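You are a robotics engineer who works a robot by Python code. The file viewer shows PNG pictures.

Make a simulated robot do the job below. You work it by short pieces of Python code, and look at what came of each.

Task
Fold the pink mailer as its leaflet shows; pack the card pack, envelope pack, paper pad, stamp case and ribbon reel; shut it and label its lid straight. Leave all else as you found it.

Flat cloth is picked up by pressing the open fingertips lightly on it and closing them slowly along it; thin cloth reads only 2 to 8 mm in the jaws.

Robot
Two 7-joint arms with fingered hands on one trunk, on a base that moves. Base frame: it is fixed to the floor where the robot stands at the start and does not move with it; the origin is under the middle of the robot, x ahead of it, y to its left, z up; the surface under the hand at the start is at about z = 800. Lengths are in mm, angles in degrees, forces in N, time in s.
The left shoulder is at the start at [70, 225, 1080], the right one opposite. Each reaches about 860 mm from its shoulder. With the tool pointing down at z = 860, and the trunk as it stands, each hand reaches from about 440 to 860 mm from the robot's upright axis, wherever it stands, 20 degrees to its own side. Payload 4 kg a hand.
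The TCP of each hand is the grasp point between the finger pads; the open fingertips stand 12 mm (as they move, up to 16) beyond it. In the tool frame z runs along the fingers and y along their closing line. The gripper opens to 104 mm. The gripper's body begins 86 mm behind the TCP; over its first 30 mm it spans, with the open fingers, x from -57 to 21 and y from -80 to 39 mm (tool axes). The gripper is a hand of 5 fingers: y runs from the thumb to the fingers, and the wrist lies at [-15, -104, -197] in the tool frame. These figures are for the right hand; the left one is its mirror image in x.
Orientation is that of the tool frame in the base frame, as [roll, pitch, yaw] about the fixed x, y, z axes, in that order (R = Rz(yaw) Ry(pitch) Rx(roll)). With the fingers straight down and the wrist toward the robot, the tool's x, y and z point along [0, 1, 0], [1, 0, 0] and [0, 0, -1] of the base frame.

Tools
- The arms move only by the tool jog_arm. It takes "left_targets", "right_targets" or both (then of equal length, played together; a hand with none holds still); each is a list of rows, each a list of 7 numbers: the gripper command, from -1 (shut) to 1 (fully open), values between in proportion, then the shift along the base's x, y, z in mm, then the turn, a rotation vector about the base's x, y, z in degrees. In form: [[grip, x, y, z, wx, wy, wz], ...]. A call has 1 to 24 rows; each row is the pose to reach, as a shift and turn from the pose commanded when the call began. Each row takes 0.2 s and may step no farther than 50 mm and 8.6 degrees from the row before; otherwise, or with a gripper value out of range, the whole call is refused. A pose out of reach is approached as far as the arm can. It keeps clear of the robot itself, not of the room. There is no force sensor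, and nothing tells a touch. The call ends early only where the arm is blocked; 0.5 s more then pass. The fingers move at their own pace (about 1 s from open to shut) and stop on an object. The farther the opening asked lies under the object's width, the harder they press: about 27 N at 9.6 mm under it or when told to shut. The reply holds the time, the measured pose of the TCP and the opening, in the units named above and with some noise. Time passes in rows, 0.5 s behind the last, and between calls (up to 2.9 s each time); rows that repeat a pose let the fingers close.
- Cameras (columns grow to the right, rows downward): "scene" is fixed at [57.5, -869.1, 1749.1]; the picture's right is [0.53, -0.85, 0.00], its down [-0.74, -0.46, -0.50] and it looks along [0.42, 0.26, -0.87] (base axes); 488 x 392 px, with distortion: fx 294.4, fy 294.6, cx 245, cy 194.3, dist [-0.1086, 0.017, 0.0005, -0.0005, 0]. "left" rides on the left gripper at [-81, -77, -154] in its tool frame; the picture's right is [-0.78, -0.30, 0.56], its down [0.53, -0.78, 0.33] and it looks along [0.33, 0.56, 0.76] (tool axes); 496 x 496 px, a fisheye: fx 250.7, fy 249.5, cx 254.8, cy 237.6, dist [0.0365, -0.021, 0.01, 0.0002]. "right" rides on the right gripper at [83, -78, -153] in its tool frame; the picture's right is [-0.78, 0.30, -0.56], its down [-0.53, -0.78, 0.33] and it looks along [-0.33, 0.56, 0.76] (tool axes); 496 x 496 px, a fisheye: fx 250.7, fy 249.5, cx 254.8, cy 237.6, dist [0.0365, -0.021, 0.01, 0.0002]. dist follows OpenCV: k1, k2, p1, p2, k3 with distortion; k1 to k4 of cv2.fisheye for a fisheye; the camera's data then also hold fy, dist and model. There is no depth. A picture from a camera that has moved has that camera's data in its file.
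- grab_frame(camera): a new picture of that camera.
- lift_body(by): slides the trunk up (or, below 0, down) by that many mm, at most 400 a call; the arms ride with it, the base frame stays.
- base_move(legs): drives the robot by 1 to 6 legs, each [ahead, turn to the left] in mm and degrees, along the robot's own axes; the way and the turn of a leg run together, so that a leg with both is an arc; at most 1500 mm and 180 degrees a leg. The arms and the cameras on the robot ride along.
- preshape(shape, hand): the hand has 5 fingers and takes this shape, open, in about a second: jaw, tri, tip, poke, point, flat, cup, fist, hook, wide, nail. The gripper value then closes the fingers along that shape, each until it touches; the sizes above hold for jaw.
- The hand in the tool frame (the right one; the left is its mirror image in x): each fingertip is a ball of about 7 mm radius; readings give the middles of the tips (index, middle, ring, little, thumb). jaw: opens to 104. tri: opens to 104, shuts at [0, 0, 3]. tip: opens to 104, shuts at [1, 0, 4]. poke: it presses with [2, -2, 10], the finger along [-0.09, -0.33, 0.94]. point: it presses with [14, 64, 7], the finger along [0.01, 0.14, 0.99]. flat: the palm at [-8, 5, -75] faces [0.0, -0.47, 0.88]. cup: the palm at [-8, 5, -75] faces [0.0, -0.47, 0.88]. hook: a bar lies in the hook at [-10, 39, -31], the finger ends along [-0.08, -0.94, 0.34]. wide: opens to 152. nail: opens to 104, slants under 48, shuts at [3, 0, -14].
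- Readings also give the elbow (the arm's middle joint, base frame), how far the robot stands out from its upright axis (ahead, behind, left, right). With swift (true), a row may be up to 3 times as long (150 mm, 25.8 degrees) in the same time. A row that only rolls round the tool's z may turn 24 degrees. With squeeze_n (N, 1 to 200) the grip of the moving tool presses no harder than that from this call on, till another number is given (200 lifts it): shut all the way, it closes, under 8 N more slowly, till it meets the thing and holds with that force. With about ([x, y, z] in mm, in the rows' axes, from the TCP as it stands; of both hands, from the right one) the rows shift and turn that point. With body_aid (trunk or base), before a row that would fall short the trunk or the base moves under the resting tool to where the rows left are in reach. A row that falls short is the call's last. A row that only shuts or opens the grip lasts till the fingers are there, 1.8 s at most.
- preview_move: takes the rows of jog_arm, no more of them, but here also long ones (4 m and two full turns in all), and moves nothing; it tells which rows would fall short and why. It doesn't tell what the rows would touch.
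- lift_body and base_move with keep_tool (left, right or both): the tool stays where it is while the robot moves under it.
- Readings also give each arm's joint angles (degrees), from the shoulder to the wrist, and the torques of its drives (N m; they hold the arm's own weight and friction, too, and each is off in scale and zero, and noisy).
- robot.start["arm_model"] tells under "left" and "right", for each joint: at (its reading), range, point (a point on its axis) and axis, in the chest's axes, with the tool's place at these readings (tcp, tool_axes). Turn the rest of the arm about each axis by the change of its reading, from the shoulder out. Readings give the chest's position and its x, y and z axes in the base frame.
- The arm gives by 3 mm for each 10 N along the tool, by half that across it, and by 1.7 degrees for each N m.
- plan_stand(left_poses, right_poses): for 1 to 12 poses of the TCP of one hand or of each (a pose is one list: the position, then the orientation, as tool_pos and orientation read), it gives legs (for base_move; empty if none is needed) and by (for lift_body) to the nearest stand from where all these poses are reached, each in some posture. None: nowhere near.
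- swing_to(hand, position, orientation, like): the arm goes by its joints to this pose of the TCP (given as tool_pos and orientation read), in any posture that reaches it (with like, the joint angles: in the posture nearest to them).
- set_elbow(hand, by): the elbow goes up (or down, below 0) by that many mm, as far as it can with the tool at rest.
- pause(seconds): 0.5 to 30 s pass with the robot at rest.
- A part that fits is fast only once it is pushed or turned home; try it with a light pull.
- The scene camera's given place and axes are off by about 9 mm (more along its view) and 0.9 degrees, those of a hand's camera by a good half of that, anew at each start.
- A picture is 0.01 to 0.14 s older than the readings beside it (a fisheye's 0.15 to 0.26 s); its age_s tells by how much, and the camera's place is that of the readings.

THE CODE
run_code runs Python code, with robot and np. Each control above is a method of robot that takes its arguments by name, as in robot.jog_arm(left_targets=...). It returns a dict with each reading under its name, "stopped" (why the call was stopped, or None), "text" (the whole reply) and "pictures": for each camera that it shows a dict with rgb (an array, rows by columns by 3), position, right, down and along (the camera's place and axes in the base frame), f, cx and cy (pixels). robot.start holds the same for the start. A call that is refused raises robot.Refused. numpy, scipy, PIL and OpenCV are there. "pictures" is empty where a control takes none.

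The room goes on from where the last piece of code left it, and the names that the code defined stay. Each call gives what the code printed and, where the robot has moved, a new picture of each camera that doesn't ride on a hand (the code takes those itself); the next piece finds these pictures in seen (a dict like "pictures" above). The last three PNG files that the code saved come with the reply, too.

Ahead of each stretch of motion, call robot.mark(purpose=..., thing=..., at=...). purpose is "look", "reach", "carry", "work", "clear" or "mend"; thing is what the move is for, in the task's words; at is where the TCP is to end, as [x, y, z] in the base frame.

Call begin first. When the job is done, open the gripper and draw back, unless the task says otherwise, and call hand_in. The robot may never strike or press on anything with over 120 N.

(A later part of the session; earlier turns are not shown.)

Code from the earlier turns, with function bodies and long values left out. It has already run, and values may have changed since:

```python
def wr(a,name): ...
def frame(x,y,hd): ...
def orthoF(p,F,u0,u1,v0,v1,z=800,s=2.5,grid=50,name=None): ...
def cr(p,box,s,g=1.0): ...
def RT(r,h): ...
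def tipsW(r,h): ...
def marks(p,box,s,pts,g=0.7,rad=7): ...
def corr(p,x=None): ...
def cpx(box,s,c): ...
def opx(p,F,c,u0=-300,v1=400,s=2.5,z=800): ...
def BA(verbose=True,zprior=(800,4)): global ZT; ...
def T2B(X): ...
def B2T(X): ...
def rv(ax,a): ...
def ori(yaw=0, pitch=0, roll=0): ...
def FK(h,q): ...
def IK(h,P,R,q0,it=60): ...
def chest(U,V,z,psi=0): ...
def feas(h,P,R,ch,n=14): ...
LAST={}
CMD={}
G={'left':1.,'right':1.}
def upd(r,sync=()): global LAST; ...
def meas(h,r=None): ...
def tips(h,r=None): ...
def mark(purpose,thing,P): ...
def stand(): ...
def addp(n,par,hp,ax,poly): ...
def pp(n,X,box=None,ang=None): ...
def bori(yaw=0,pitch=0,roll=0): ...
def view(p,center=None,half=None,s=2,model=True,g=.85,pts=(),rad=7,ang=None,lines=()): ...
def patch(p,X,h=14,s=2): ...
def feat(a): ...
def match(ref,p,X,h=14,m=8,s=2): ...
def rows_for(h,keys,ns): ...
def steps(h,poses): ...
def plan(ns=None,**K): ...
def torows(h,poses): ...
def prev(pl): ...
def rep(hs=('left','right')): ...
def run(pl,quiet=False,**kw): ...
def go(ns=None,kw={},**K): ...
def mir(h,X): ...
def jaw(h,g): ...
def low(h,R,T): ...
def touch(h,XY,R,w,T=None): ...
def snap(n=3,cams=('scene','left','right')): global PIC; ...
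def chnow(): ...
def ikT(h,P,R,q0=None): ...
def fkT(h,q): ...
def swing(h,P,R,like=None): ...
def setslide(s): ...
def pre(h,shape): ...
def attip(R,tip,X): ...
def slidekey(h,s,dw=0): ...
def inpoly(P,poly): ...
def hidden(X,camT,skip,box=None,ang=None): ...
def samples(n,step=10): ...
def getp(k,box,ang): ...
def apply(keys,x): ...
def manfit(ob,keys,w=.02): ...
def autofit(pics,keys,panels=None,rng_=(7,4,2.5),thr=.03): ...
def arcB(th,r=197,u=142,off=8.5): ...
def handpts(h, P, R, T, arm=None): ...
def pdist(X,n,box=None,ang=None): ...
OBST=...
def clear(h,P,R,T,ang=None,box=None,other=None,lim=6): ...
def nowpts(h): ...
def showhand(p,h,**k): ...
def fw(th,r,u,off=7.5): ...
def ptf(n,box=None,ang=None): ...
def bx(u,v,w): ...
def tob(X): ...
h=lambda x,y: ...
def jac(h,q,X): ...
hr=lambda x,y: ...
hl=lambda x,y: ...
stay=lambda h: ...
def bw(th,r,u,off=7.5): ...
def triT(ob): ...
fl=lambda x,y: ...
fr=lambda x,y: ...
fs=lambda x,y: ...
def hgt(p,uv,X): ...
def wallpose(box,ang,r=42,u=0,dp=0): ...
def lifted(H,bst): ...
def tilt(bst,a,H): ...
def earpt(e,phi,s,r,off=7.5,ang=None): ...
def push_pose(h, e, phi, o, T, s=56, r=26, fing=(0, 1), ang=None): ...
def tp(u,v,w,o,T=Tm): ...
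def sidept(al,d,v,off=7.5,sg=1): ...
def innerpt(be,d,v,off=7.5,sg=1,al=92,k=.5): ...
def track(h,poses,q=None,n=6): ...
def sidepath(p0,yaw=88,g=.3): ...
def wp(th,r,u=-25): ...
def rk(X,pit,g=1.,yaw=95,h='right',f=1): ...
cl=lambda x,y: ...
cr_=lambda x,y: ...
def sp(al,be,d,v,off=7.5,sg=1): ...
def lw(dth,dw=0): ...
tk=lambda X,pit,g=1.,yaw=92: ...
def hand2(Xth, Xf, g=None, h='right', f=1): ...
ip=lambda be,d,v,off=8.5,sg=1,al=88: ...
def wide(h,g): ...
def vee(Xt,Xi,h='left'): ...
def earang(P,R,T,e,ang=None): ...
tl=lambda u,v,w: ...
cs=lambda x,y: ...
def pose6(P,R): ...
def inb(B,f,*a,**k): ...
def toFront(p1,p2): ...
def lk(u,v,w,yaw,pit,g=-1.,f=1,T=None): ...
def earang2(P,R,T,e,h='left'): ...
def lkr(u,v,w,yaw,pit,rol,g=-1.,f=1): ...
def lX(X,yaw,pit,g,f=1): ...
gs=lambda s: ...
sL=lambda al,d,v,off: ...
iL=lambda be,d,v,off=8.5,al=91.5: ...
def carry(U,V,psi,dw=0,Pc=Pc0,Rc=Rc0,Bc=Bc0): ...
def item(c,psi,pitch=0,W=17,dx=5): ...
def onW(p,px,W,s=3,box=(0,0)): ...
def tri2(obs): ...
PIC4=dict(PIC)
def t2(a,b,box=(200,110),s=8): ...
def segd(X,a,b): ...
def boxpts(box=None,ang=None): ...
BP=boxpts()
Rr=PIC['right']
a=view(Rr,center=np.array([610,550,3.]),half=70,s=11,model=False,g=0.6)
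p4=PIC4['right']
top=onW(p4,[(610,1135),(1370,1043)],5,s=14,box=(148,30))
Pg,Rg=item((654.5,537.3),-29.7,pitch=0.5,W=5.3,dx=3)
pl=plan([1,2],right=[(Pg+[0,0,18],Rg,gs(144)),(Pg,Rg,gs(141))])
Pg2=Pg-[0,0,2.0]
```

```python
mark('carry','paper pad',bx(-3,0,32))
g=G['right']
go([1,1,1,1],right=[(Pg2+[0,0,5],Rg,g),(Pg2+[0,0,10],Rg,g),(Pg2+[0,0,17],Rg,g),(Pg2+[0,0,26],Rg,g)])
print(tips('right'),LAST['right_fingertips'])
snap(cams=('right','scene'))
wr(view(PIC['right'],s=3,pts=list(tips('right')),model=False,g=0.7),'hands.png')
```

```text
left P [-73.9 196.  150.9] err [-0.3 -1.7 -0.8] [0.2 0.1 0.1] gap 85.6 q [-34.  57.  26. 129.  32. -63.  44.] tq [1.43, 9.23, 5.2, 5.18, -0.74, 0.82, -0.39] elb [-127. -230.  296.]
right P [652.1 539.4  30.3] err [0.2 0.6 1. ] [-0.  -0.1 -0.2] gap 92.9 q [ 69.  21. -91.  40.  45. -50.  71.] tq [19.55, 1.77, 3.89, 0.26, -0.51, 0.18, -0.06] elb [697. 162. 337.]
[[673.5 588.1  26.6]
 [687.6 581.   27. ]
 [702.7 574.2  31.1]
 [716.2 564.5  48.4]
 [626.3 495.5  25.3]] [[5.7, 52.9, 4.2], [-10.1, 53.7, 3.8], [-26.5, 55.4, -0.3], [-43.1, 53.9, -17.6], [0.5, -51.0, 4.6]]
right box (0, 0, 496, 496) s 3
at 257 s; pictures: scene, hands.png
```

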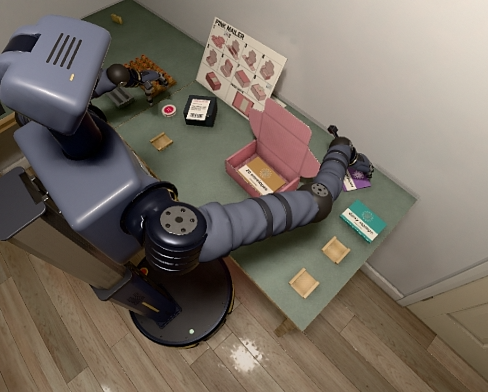

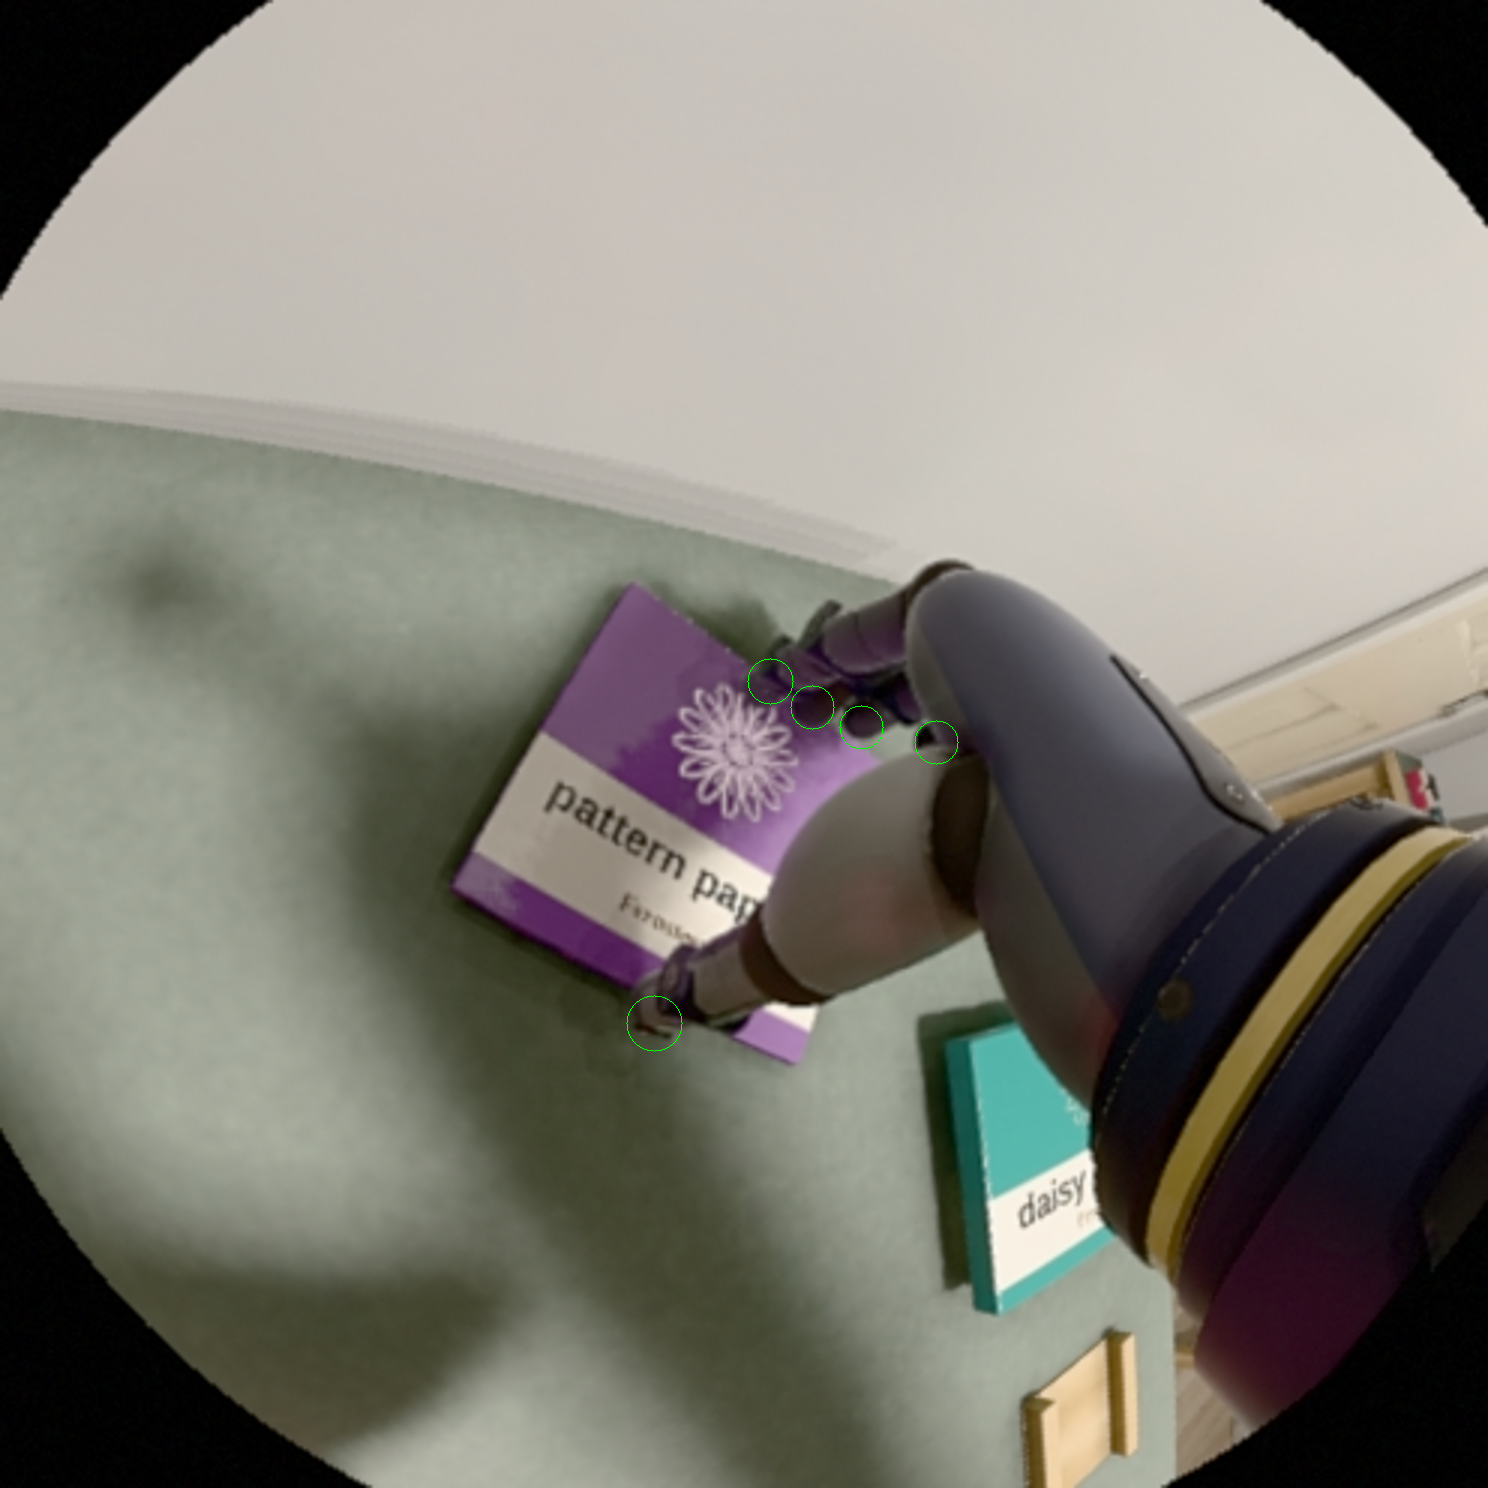

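```python
c=onW(PIC['right'],[(633,583),(452,888),(797,1063)],5); print(c)
cen=(c[0]+c[2])/2; e=c[2]-c[1]; e2=c[0]-c[1]
psi=(np.degrees(np.arctan2(e[1],e[0]))+np.degrees(np.arctan2(e2[1],e2[0]))-90)/2
print(cen,psi,np.linalg.norm(e),np.linalg.norm(e2))
Wd=4.6
way=[((cen[0],cen[1]),psi),((657,520),0),((662,492),35),((660,430),45),((655,330),55),((650,200),78),((650,110),90),((650,18),90)]
K=[(*item(c_,a,pitch=0.5,W=Wd,dx=6),gs(106)) for c_,a in way]
pl=plan([1,4,5,2,3,4,3,3],right=K)
tr=track('right',[(k[0],k[1]) for k in pl['right']],n=2)
T125=wide('right',gs(125))
OB=dict(OBST); OBST.pop('table')
for (P,R,g_),t in zip(pl['right'],tr):
    wri=P+R@np.array([-15,-104,-197])
    print(P,t[0],t[1],round(segd(BP,wri,t[2]).min()-45),clear('right',P,R,T125,lim=18))
OBST.update(OB)
```

```text
[[641.2 627.1   5. ]
 [584.4 531.8   5. ]
 [680.4 475.9   5. ]]
[660.8 551.5   5. ] -30.513622798888896 111.11232091259511 110.8910763612956
[655.7 554.5   4.6] [ 67.  10. -88.  17.  51. -42.  60.] 0.2 4 {}
[655.2 552.    4.6] [ 66.  13. -89.  22.  50. -42.  61.] 0.2 6 {}
[654.  545.5   4.6] [ 66.  18. -90.  31.  49. -41.  59.] 0.0 10 {}
[652.6 536.9   4.6] [ 66.  23. -90.  39.  50. -39.  54.] 0.0 17 {}
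[651.5 527.8   4.6] [ 65.  27. -90.  44.  54. -36.  46.] 0.0 25 {}
[651.  520.    4.6] [ 65.  29. -90.  46.  60. -33.  35.] 0.0 34 {}
[651.6 514.4   4.6] [ 65.  31. -89.  47.  68. -30.  22.] 0.0 45 {}
[653.1 509.8   4.6] [ 64.  32. -87.  46.  78. -29.   4.] 0.1 57 {'wR:cam': 10.6}
[654.9 504.8   4.6] [ 62.  32. -83.  44.  88. -31. -14.] 0.0 70 {'wR:cam': -1.3}
[656.5 498.2   4.6] [ 61.  32. -79.  43.  95. -34. -29.] 0.0 81 {'wR:cam': -1.1}
[657.1 488.6   4.6] [ 60.  33. -76.  43. 100. -38. -40.] 0.0 90 {'wR:cam': 11.5}
[656.6 462.4   4.6] [ 58.  38. -76.  51. 100. -38. -43.] 0.0 93 {}
[655.8 425.8   4.6] [ 56.  44. -76.  62. 100. -38. -43.] 0.0 95 {}
[654.5 392.6   4.6] [ 54.  49. -77.  70.  99. -37. -42.] 0.0 101 {}
[652.9 358.7   4.6] [ 52.  54. -78.  78.  98. -35. -42.] 0.0 111 {}
[651.6 325.1   4.6] [ 50.  58. -78.  85.  98. -34. -43.] 0.0 125 {}
[650.6 291.8   4.6] [ 48.  61. -78.  90. 100. -35. -48.] 0.0 141 {}
[649.7 258.7   4.6] [ 46.  64. -78.  94. 102. -36. -55.] 0.0 157 {}
[649.  226.    4.6] [ 44.  67. -78.  98. 104. -37. -62.] 0.0 173 {}
[648.8 194.1   4.6] [ 42.  70. -79. 102. 105. -38. -67.] 0.3 190 {}
[649.1 163.6   4.6] [ 40.  73. -79. 106. 106. -38. -72.] 0.3 206 {}
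[649.7 133.9   4.6] [ 39.  75. -80. 109. 106. -39. -76.] 0.3 211 {}
[650.  104.    4.6] [ 37.  78. -81. 113. 105. -37. -78.] 0.0 218 {}
[650.   69.    4.6] [ 34.  82. -83. 118. 103. -32. -78.] 0.0 232 {}
[650.   33.9   4.6] [ 31.  85. -86. 122. 101. -28. -78.] 0.0 249 {}
[650.   12.    4.6] [ 29.  87. -87. 124.  99. -25. -79.] 0.3 261 {}
at 257 s; pictures: none, as the robot has not moved
```

```python
OBST['stamp']=([732,370,12],[872,474,25])
def padpose(c_,a,W=Wd,dx=3,dy=0):
    P,R=item(c_,a,pitch=0.3,W=W,dx=dx); return P+R[:,1]*dy,R
way=[((668,523),0),((676,500),32),((668,440),42),((658,330),52),((650,200),78),((650,110),90),((650,18),90)]
K0=[(*padpose(cen[:2],psi,W=24,dy=-4),gs(146)),(*padpose(cen[:2],psi,W=3.5,dy=-4),gs(144))]
K=[(*padpose(c_,a),gs(106)) for c_,a in way]
pl=plan([2,2,4,4,2,3,4,3,3],right=K0+K)
tr=track('right',[(k[0],k[1]) for k in pl['right']],n=2)
OB=dict(OBST); OBST.pop('table')
for (P,R,g_),t in zip(pl['right'],tr):
    wri=P+R@np.array([-15,-104,-197])
    print(P,t[0],t[1],round(segd(BP,wri,t[2]).min()-45),clear('right',P,R,T125,lim=18))
OBST.update(OB)
prev({'right':pl['right'][:14]})
```

```text
[654.4 544.9  27.3] [ 68.  19. -90.  36.  47. -49.  69.] 0.2 23 {}
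[656.2 549.6  24. ] [ 68.  17. -90.  31.  48. -48.  67.] 0.3 21 {}
[656.2 549.6  12.7] [ 67.  15. -90.  27.  48. -46.  65.] 0.2 12 {}
[656.2 549.6   3.5] [ 66.  13. -89.  23.  49. -44.  64.] 0.3 4 {}
[656.9 547.6   3.6] [ 66.  15. -89.  26.  49. -43.  63.] 0.1 7 {}
[658.5 542.7   3.9] [ 66.  19. -90.  33.  49. -42.  60.] 0.3 13 {}
[660.7 536.    4.2] [ 66.  24. -89.  38.  52. -39.  53.] 0.0 23 {}
[663.  529.    4.5] [ 65.  27. -89.  42.  56. -35.  42.] 0.0 35 {}
[665.  523.    4.6] [ 65.  29. -88.  44.  63. -32.  30.] 0.0 47 {}
[667.  518.7   4.6] [ 64.  31. -87.  44.  71. -30.  16.] 0.0 58 {}
[669.2 515.2   4.6] [ 63.  31. -84.  42.  81. -30.  -0.] 0.0 71 {}
[671.3 511.4   4.6] [ 62.  31. -80.  40.  89. -32. -17.] 0.0 82 {'wR:cam': 10.9}
[672.9 506.2   4.6] [ 61.  31. -76.  38.  95. -35. -31.] 0.0 92 {'wR:cam': 13.0}
[673.5 498.4   4.6] [ 60.  31. -73.  37.  99. -38. -41.] 0.0 100 {}
[670.5 474.1   4.6] [ 58.  36. -74.  46. 100. -39. -43.] 0.0 104 {'stamp:th': 17.3}
[665.8 438.    4.6] [ 56.  43. -75.  58.  98. -38. -41.] 0.0 101 {}
[662.2 402.4   4.6] [ 54.  48. -76.  68.  97. -37. -40.] 0.0 104 {}
[658.9 364.3   4.6] [ 52.  54. -77.  77.  95. -35. -38.] 0.0 113 {}
[656.2 327.6   4.6] [ 49.  58. -77.  85.  95. -34. -39.] 0.0 127 {}
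[653.8 293.6   4.6] [ 47.  62. -77.  90.  97. -34. -44.] 0.0 143 {}
[651.6 260.6   4.6] [ 45.  65. -77.  94. 100. -35. -53.] 0.0 158 {}
[650.  228.5   4.6] [ 43.  67. -77.  98. 103. -37. -61.] 0.0 172 {}
[649.4 197.1   4.6] [ 42.  70. -77. 102. 105. -38. -67.] 0.3 187 {}
[649.5 166.6   4.6] [ 40.  72. -78. 105. 106. -39. -72.] 0.3 204 {}
[649.8 136.9   4.6] [ 38.  75. -79. 109. 106. -39. -76.] 0.3 210 {}
[650.  107.    4.6] [ 36.  77. -80. 113. 105. -37. -77.] 0.0 217 {}
[650.   72.    4.6] [ 33.  81. -82. 118. 103. -33. -77.] 0.0 230 {}
[650.   36.9   4.6] [ 30.  85. -84. 122. 100. -28. -77.] 0.0 247 {}
[650.   15.    4.6] [ 28.  87. -86. 124.  99. -25. -78.] 0.3 259 {}
14 rows: every row is in reach
right fingertips at the last pose, as now bent (base frame): [[790.0, -876.0, 802.0], [796.0, -892.0, 802.0], [801.0, -907.0, 805.0], [804.0, -923.0, 823.0], [692.0, -912.0, 801.0]]
at 257 s; pictures: scene
```

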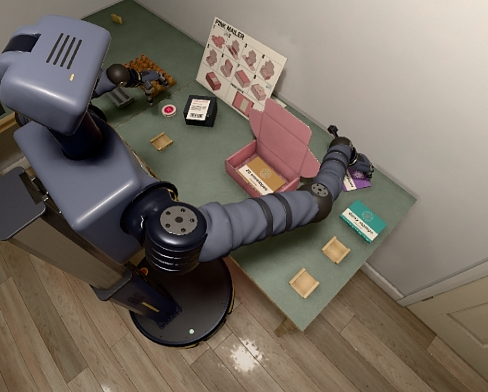

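```python
mark('mend','paper pad',K0[1][0])
go([3,2],right=K0,kw={'squeeze_n':9})
print(tips('right'))
Pq,Rq=padpose(cen[:2]-np.array([2,3.5]),psi,W=3.2)
go([1],right=[(K0[1][0],K0[1][1],gs(106))],kw={'squeeze_n':9})
print(tips('right'),LAST['right_fingertips'])
snap(cams=('right','scene'))
wr(view(PIC['right'],s=3,pts=list(tips('right')),model=False,g=0.7),'hands.png')
```

```text
left P [-73.9 196.4 150.7] err [-0.3 -1.3 -1. ] [0.2 0.1 0.1] gap 85.6 q [-34.  57.  26. 129.  32. -63.  44.] tq [1.23, 9.07, 5.14, 5.49, -0.7, 0.87, -0.37] elb [-127. -230.  296.]
right P [655.2 549.2   4.6] err [-1.1 -0.4  1.1] [ 0.3 -0.2  0.2] gap 130.6 q [ 66.  14. -89.  24.  48. -44.  64.] tq [19.33, 1.68, 1.7, 0.46, -0.64, 0.16, -0.01] elb [660. 167. 319.]
[[686.6 614.2  11.3]
 [700.6 605.9   9. ]
 [715.4 598.9  13.2]
 [726.9 588.1  34.3]
 [620.1 484.9   9.7]]
left P [-74.1 195.8 150.8] err [-0.4 -2.  -0.9] [0.2 0.1 0.1] gap 85.6 q [-34.  57.  26. 129.  32. -63.  44.] tq [1.09, 9.05, 5.21, 5.43, -0.69, 0.81, -0.32] elb [-127. -230.  296.]
right P [656.4 552.3   8.8] err [0.2 2.7 5.3] [ 0.9 -0.6  0.1] gap 106.8 q [ 67.  14. -89.  25.  47. -44.  65.] tq [15.08, 0.88, 1.36, 0.72, 0.11, -0.2, -0.02] elb [660. 166. 323.]
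[[680.7 605.9   7.2]
 [697.4 600.6   6.9]
 [709.9 589.7  10.1]
 [720.8 576.9  27.1]
 [623.9 496.9   7.3]] [[6.2, 58.5, 3.0], [-10.9, 62.4, 3.4], [-27.2, 59.3, 0.1], [-43.1, 54.3, -17.0], [0.0, -64.2, -0.1]]
right box (0, 0, 496, 496) s 3
at 260 s; pictures: scene, hands.png
```

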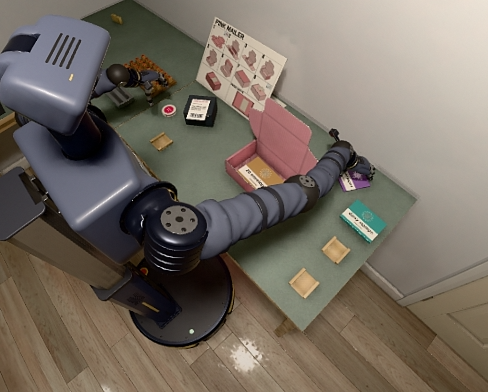

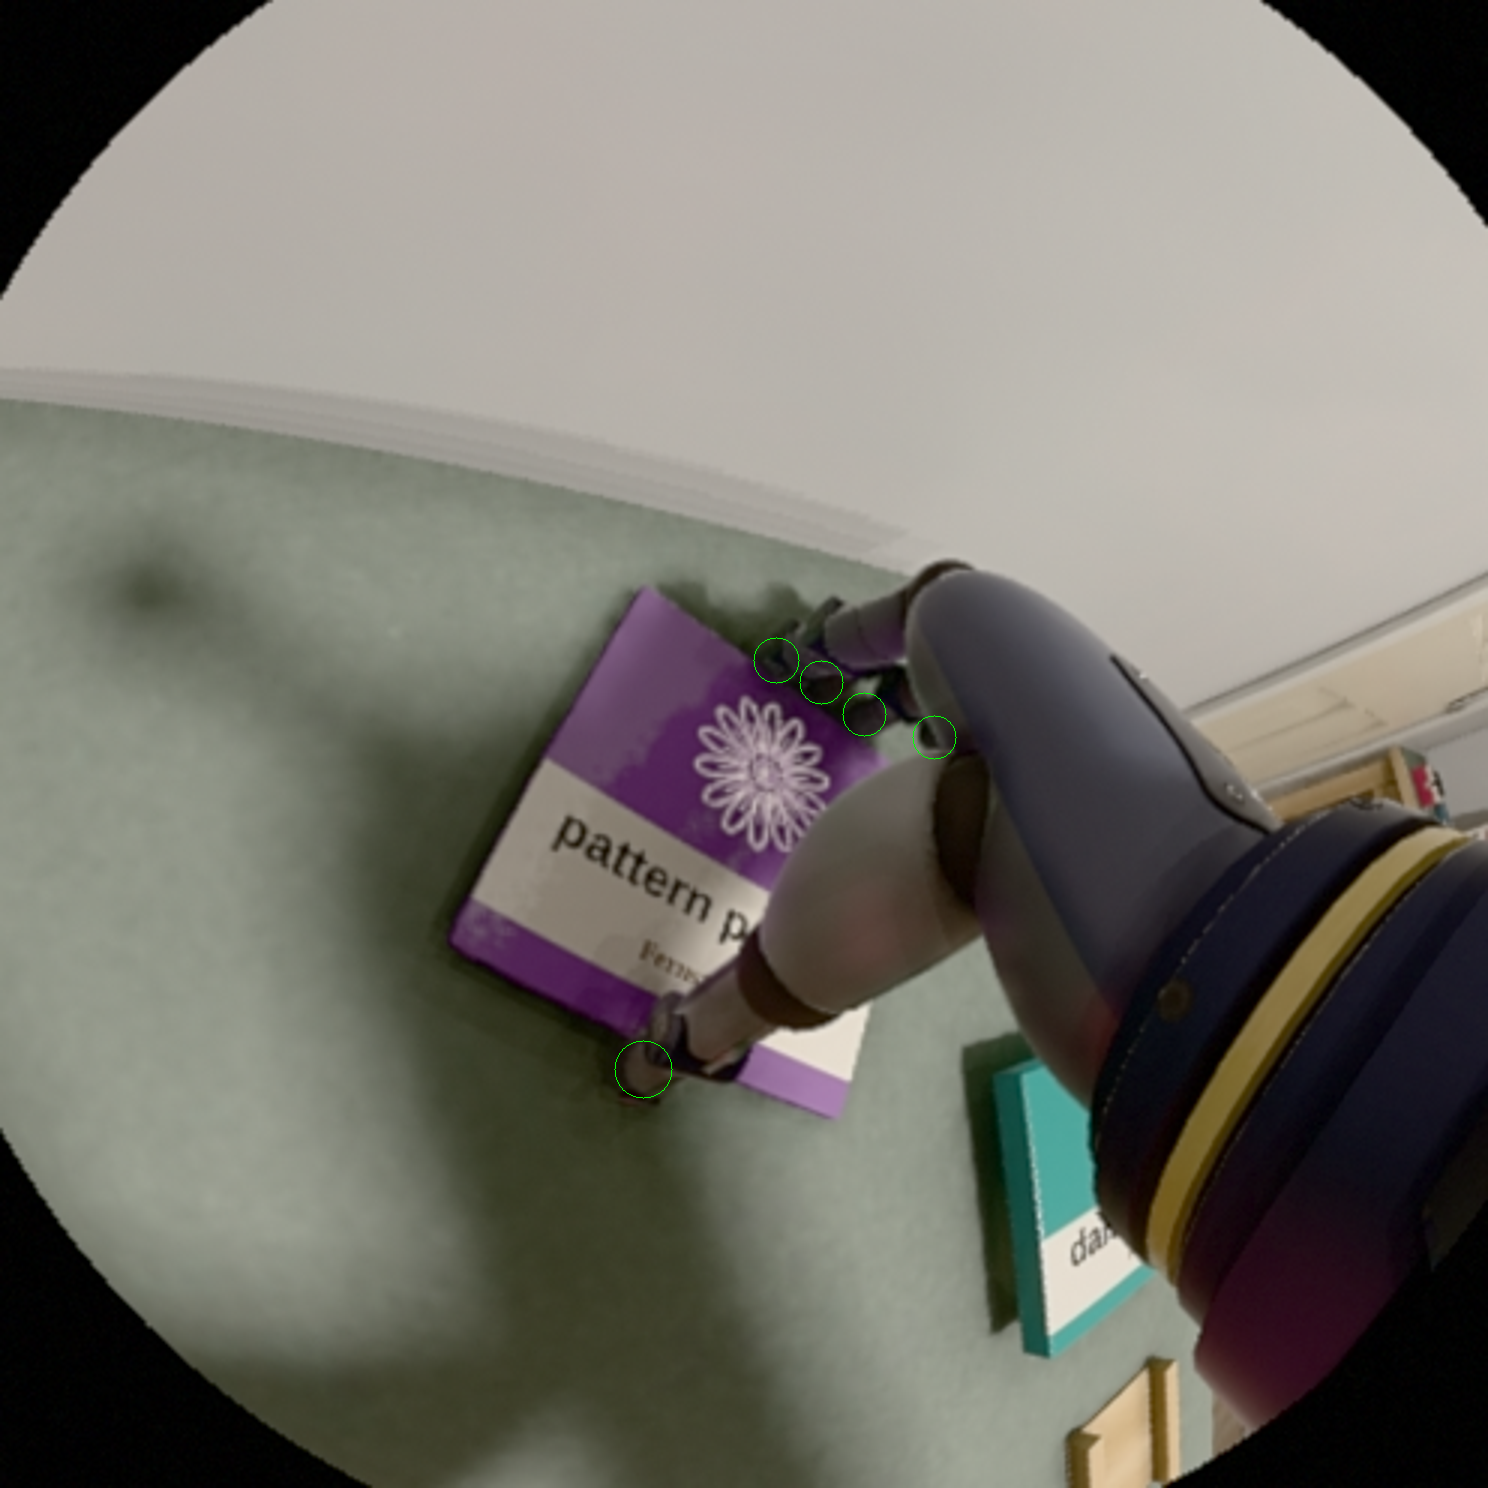

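```python
Wd=5.2
K=[(*padpose(c_,a,W=Wd),gs(106)) for c_,a in way[:2]]
mark('carry','paper pad',padpose(*way[-1])[0])
go([4,4],right=K)
print(tips('right'),LAST['right_fingertips'])
snap(cams=('right','scene'))
wr(view(PIC['right'],s=3,pts=list(tips('right')),model=True,g=0.7),'hands.png')
```

```text
left P [-73.8 196.  150.9] err [-0.1 -1.8 -0.8] [0.2 0.1 0.1] gap 85.6 q [-34.  57.  27. 129.  32. -63.  44.] tq [1.11, 8.87, 5.17, 5.35, -0.69, 0.78, -0.36] elb [-126. -229.  301.]
right P [673.7 502.4   9.2] err [0.2 4.  4. ] [ 0.9  0.4 -0.4] gap 105.2 q [ 60.  32. -73.  38.  99. -38. -41.] tq [14.34, 3.02, 1.77, 1.86, -0.06, -0.6, -0.08] elb [755. 125. 309.]
[[638.2 548.6   8.1]
 [652.  559.6   6.9]
 [667.4 565.7  10.1]
 [683.  570.2  27. ]
 [708.1 448.4   8.2]] [[6.0, 57.9, 2.4], [-11.5, 60.0, 3.7], [-27.8, 57.3, 0.4], [-43.5, 53.3, -16.5], [-1.0, -64.0, -0.5]]
right box (0, 0, 496, 496) s 3
at 263 s; pictures: scene, hands.png
```

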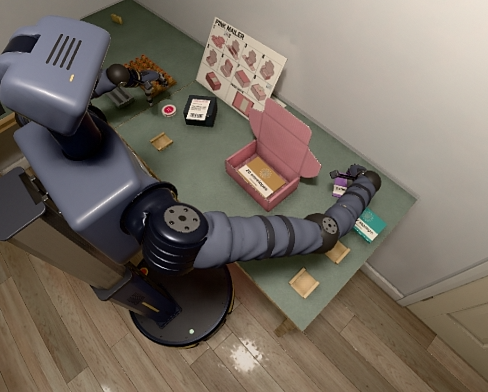

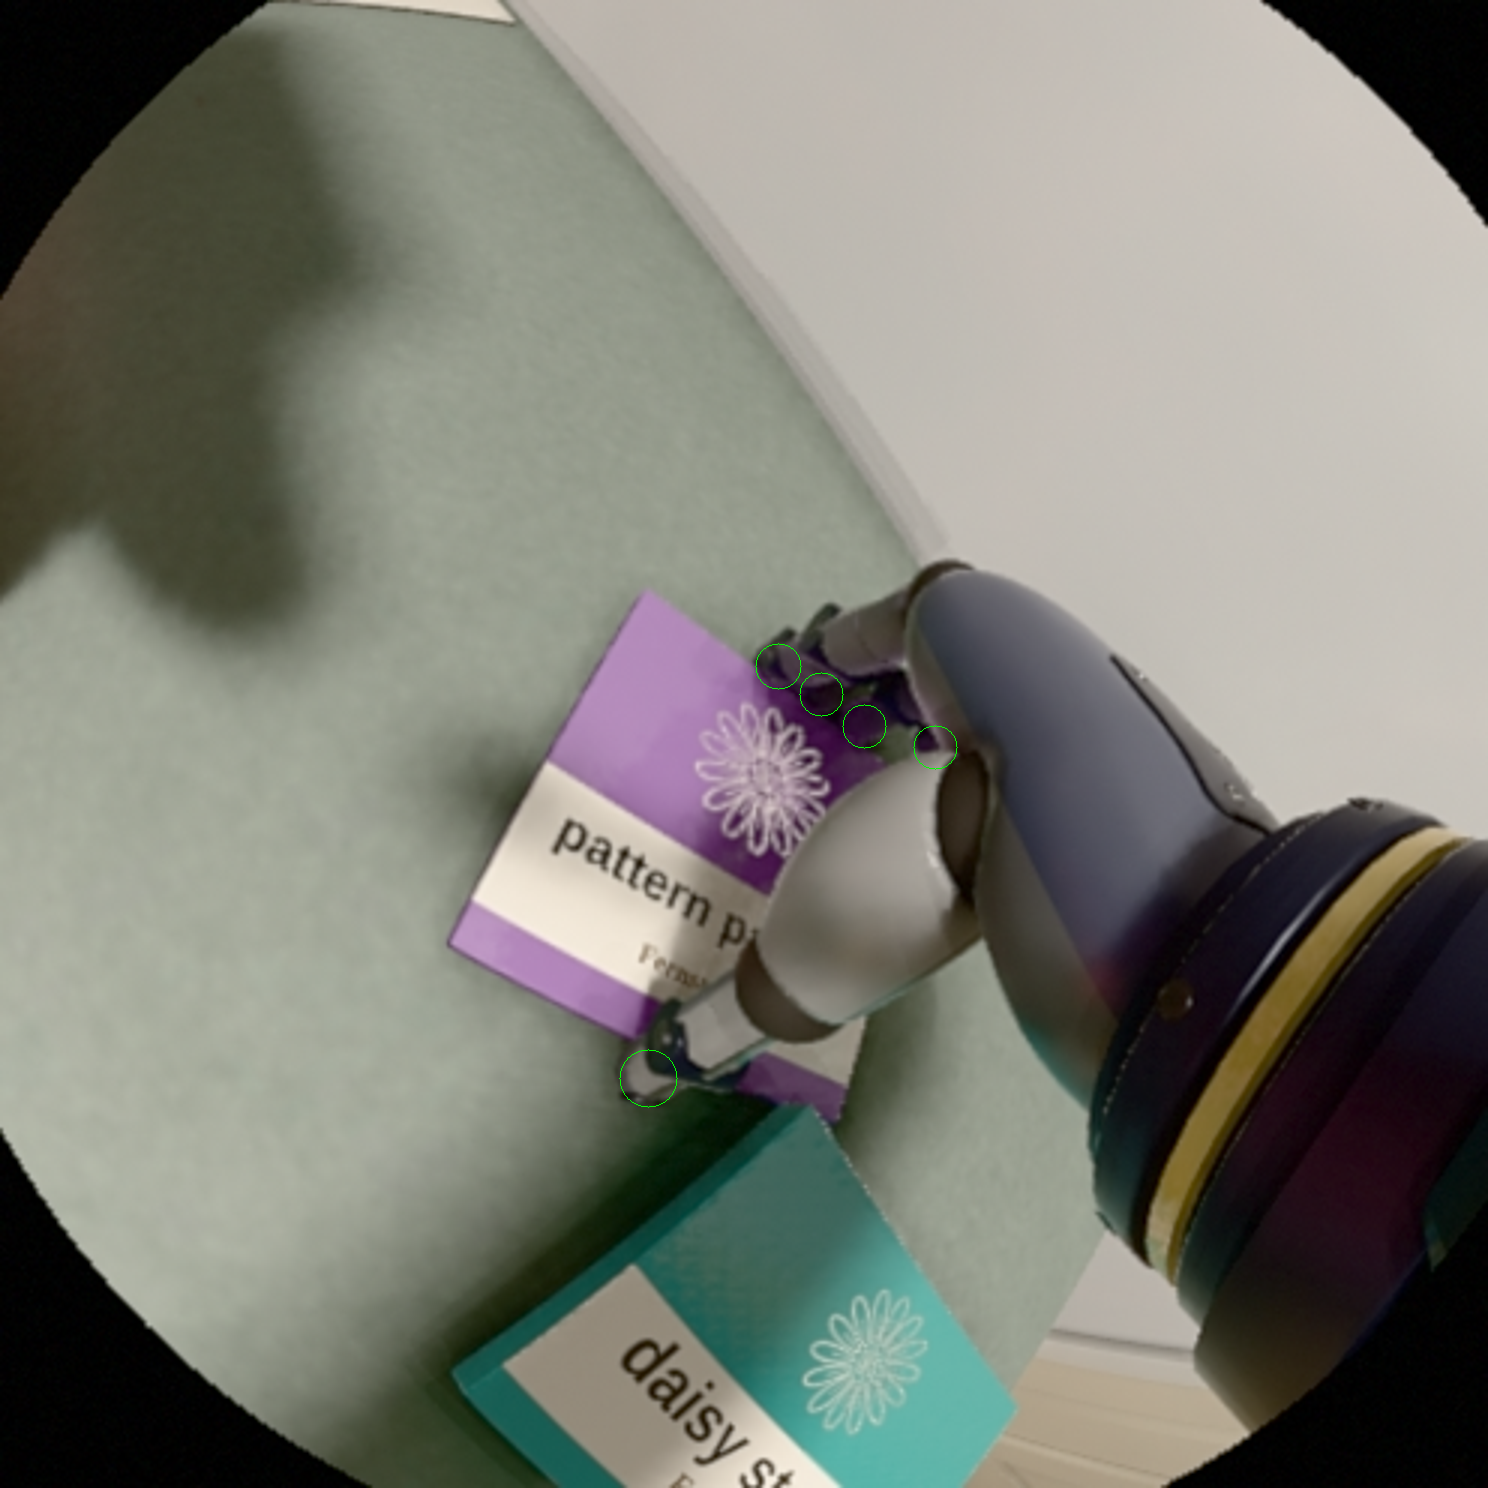

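```python
K=[(*padpose(c_,a,W=5.4),gs(106)) for c_,a in way[2:6]]
go([2,3,4,3],right=K)
print(tips('right'),LAST['right_fingertips'])
snap(cams=('right','scene'))
wr(view(PIC['right'],s=3,pts=list(tips('right')),model=True,g=0.7),'hands.png')
```

```text
left P [-74.  196.2 150.7] err [-0.3 -1.5 -1. ] [0.2 0.1 0.1] gap 85.6 q [-34.  57.  27. 129.  32. -64.  44.] tq [1.39, 8.65, 5.17, 5.57, -0.77, 0.81, -0.36] elb [-125. -229.  297.]
right P [647.8 109.    9.7] err [-2.2  2.   4.3] [ 0.5  0.5 -0.4] gap 104.7 q [ 37.  78. -80. 114. 106. -37. -77.] tq [2.09, 7.45, 0.61, 2.0, -0.05, -1.21, -0.04] elb [921. -72. 382.]
[[589.8 103.4   8.1]
 [588.9 122.1   8.3]
 [590.5 137.6  10.6]
 [595.  152.7  27.3]
 [710.7 109.5   9. ]] [[6.0, 57.9, 2.4], [-12.6, 58.9, 2.3], [-28.2, 57.5, 0.1], [-43.5, 53.3, -16.5], [-0.9, -62.9, -0.2]]
right box (0, 0, 496, 496) s 3
at 265 s; pictures: scene, hands.png
```

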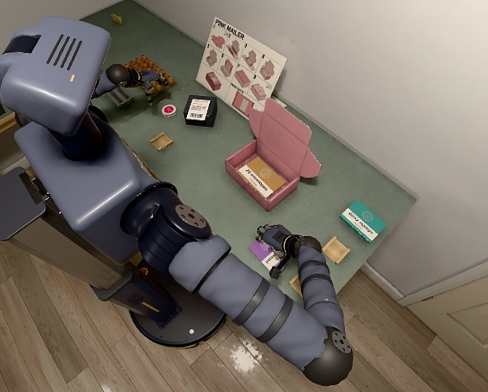

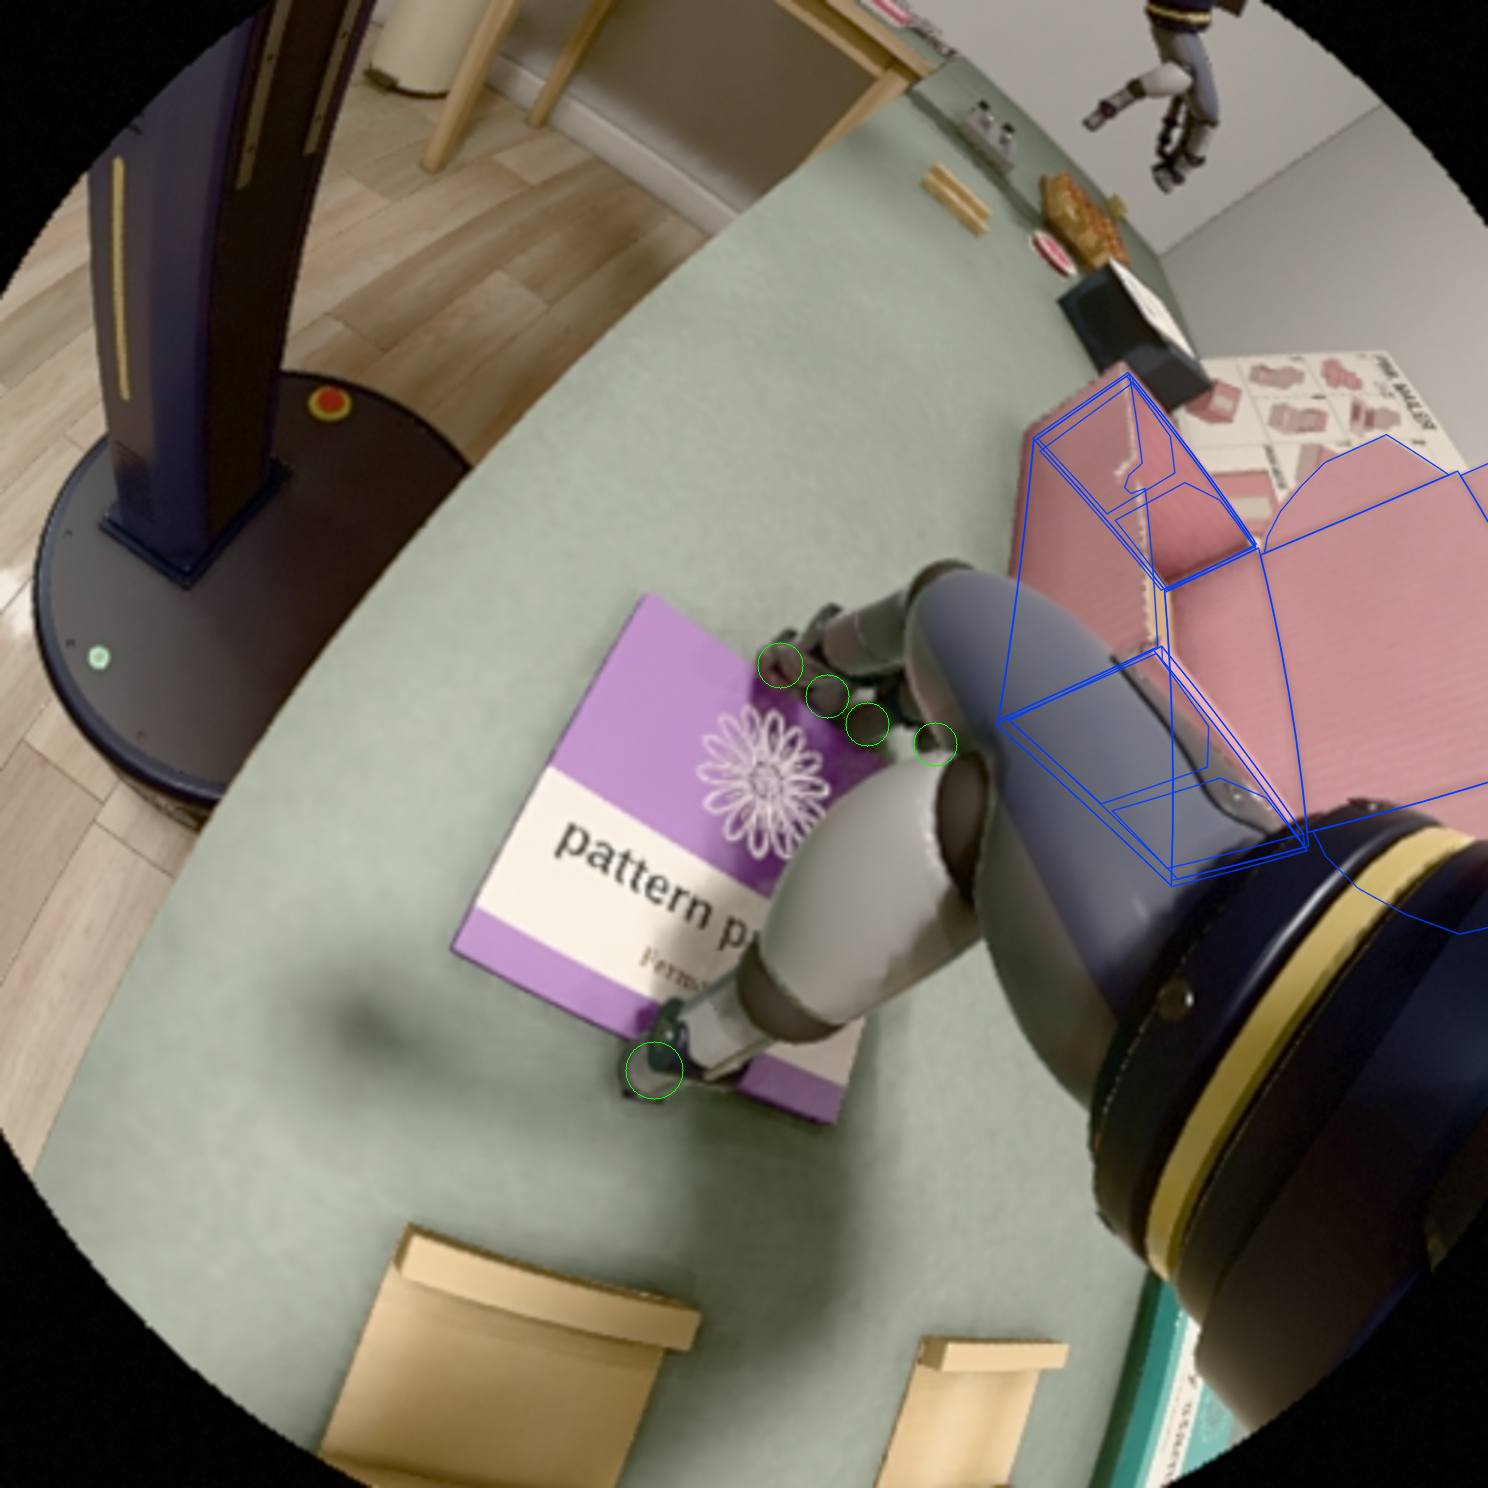

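```python
pR=PIC['right']
c=onW(pR,[(647,593),(451,948),(836,1123)],5); print(c,(c[0]+c[2])/2)
print(onW(pR,[(650,288),(470,468),(220,797),(100,1025)],0))
wr(view(pR,center=np.array([-60,200,200.]),half=50,s=14,model=False,pts=list(tips('left'))),'a.png')
```

```text
[[594.3  58.1   5. ]
 [704.9  56.2   5. ]
 [706.2 168.3   5. ]] [650.2 113.2   5. ]
[[459.4  -4.9   0. ]
 [590.   -4.2   0. ]
 [702.1  -3.3   0. ]
 [757.   -1.8   0. ]]
right box (342, -6, 442, 94) s 14
at 265 s; pictures: a.png
```

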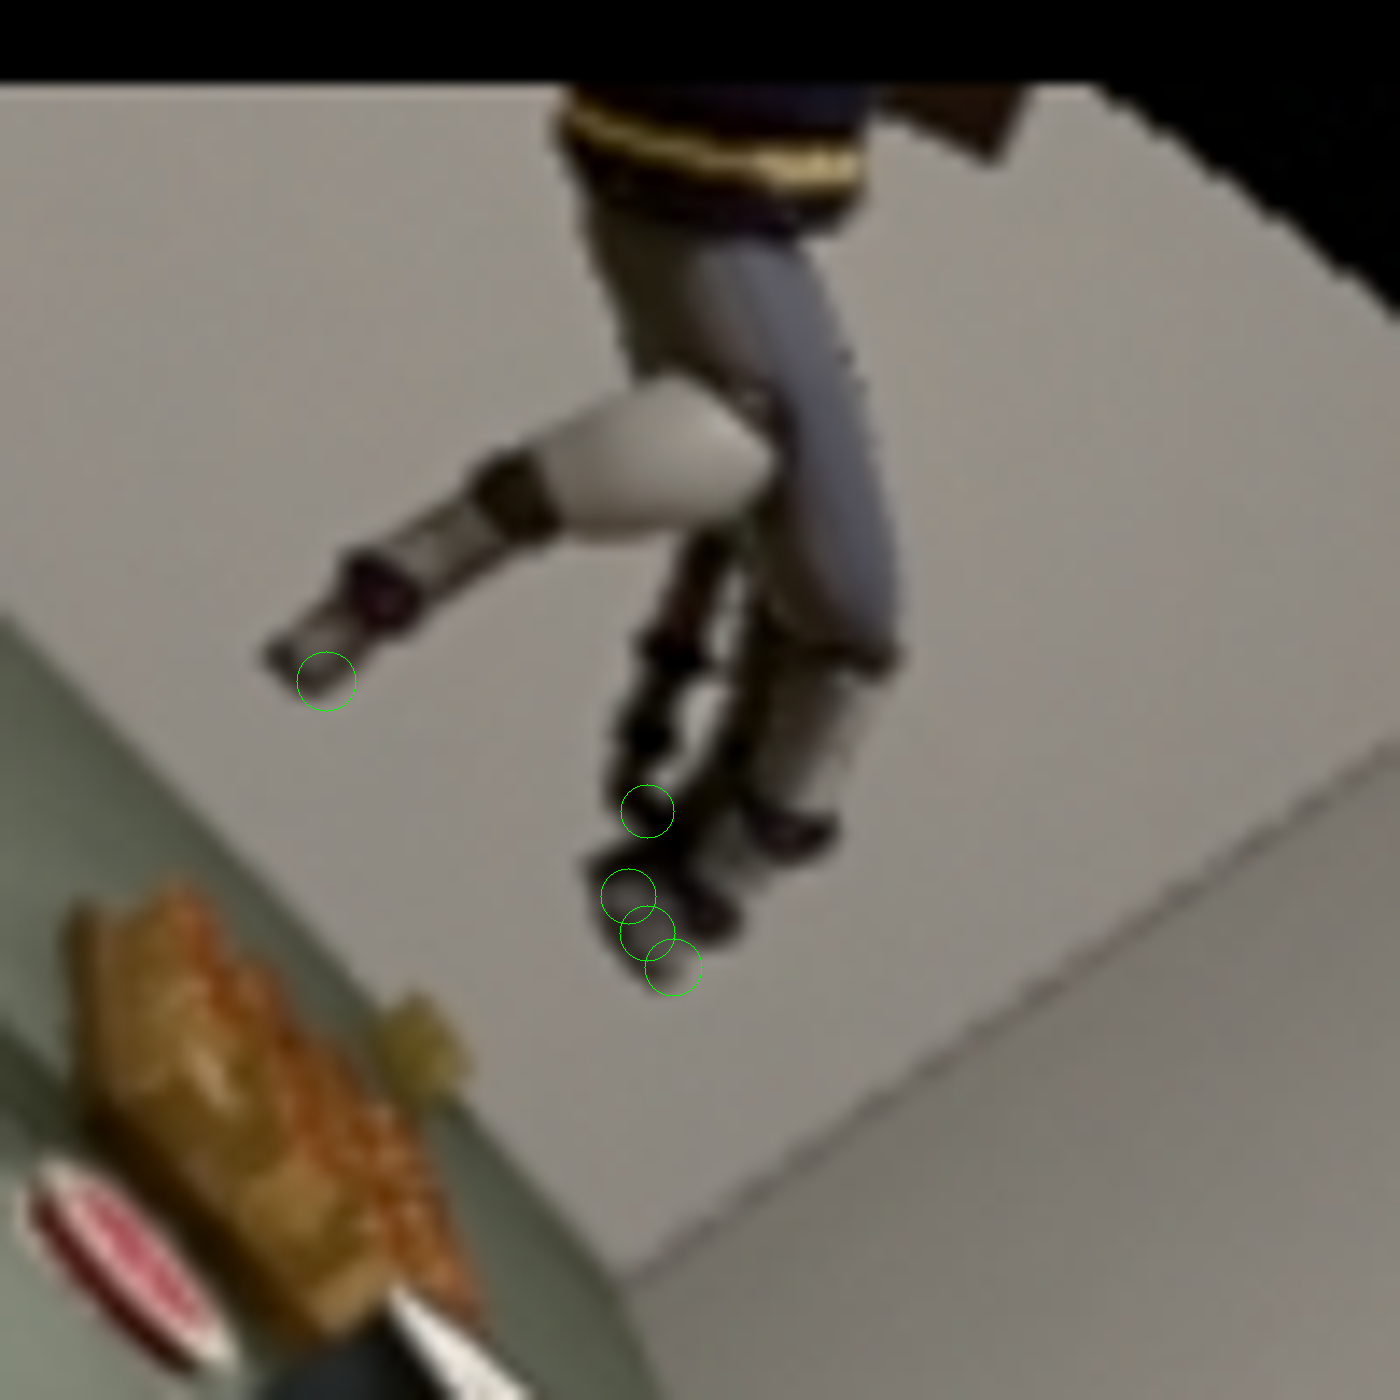

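```python
P0,R0=CMD['right']
Pe_=np.array([650,3.0,5.8])
go([2,2],right=[(np.array([650,35,5.6]),R0,G['right']),(Pe_,R0,G['right'])])
print(tips('right'))
snap(cams=('right',))
pR=PIC['right']
print(onW(pR,[(647,593),(451,948),(836,1123)],5))
wr(view(PIC['right'],s=3,pts=list(tips('right')),model=False,g=0.7),'hands.png')
```

```text
left P [-74.1 196.3 150.7] err [-0.4 -1.5 -1. ] [0.2 0.1 0.1] gap 85.6 q [-34.  57.  27. 129.  32. -64.  44.] tq [1.08, 9.29, 5.26, 5.32, -0.7, 0.84, -0.34] elb [-125. -229.  297.]
right P [648.3   5.6   9.5] err [-1.7  2.6  3.7] [ 0.4  0.5 -0.2] gap 98.4 q [ 27.  89. -86. 126.  99. -23. -78.] tq [1.46, 9.21, 0.23, 2.2, -0.04, -0.97, 0.06] elb [ 932. -112.  425.]
[[590.4  -0.2   7.9]
 [588.2  17.6   7.9]
 [590.9  34.   10.4]
 [595.4  49.2  27. ]
 [711.5   5.2   7.9]]
[[594.5 -46.1   5. ]
 [705.1 -47.4   5. ]
 [705.9  64.6   5. ]]
right box (0, 0, 496, 496) s 3
at 267 s; pictures: scene, hands.png
```

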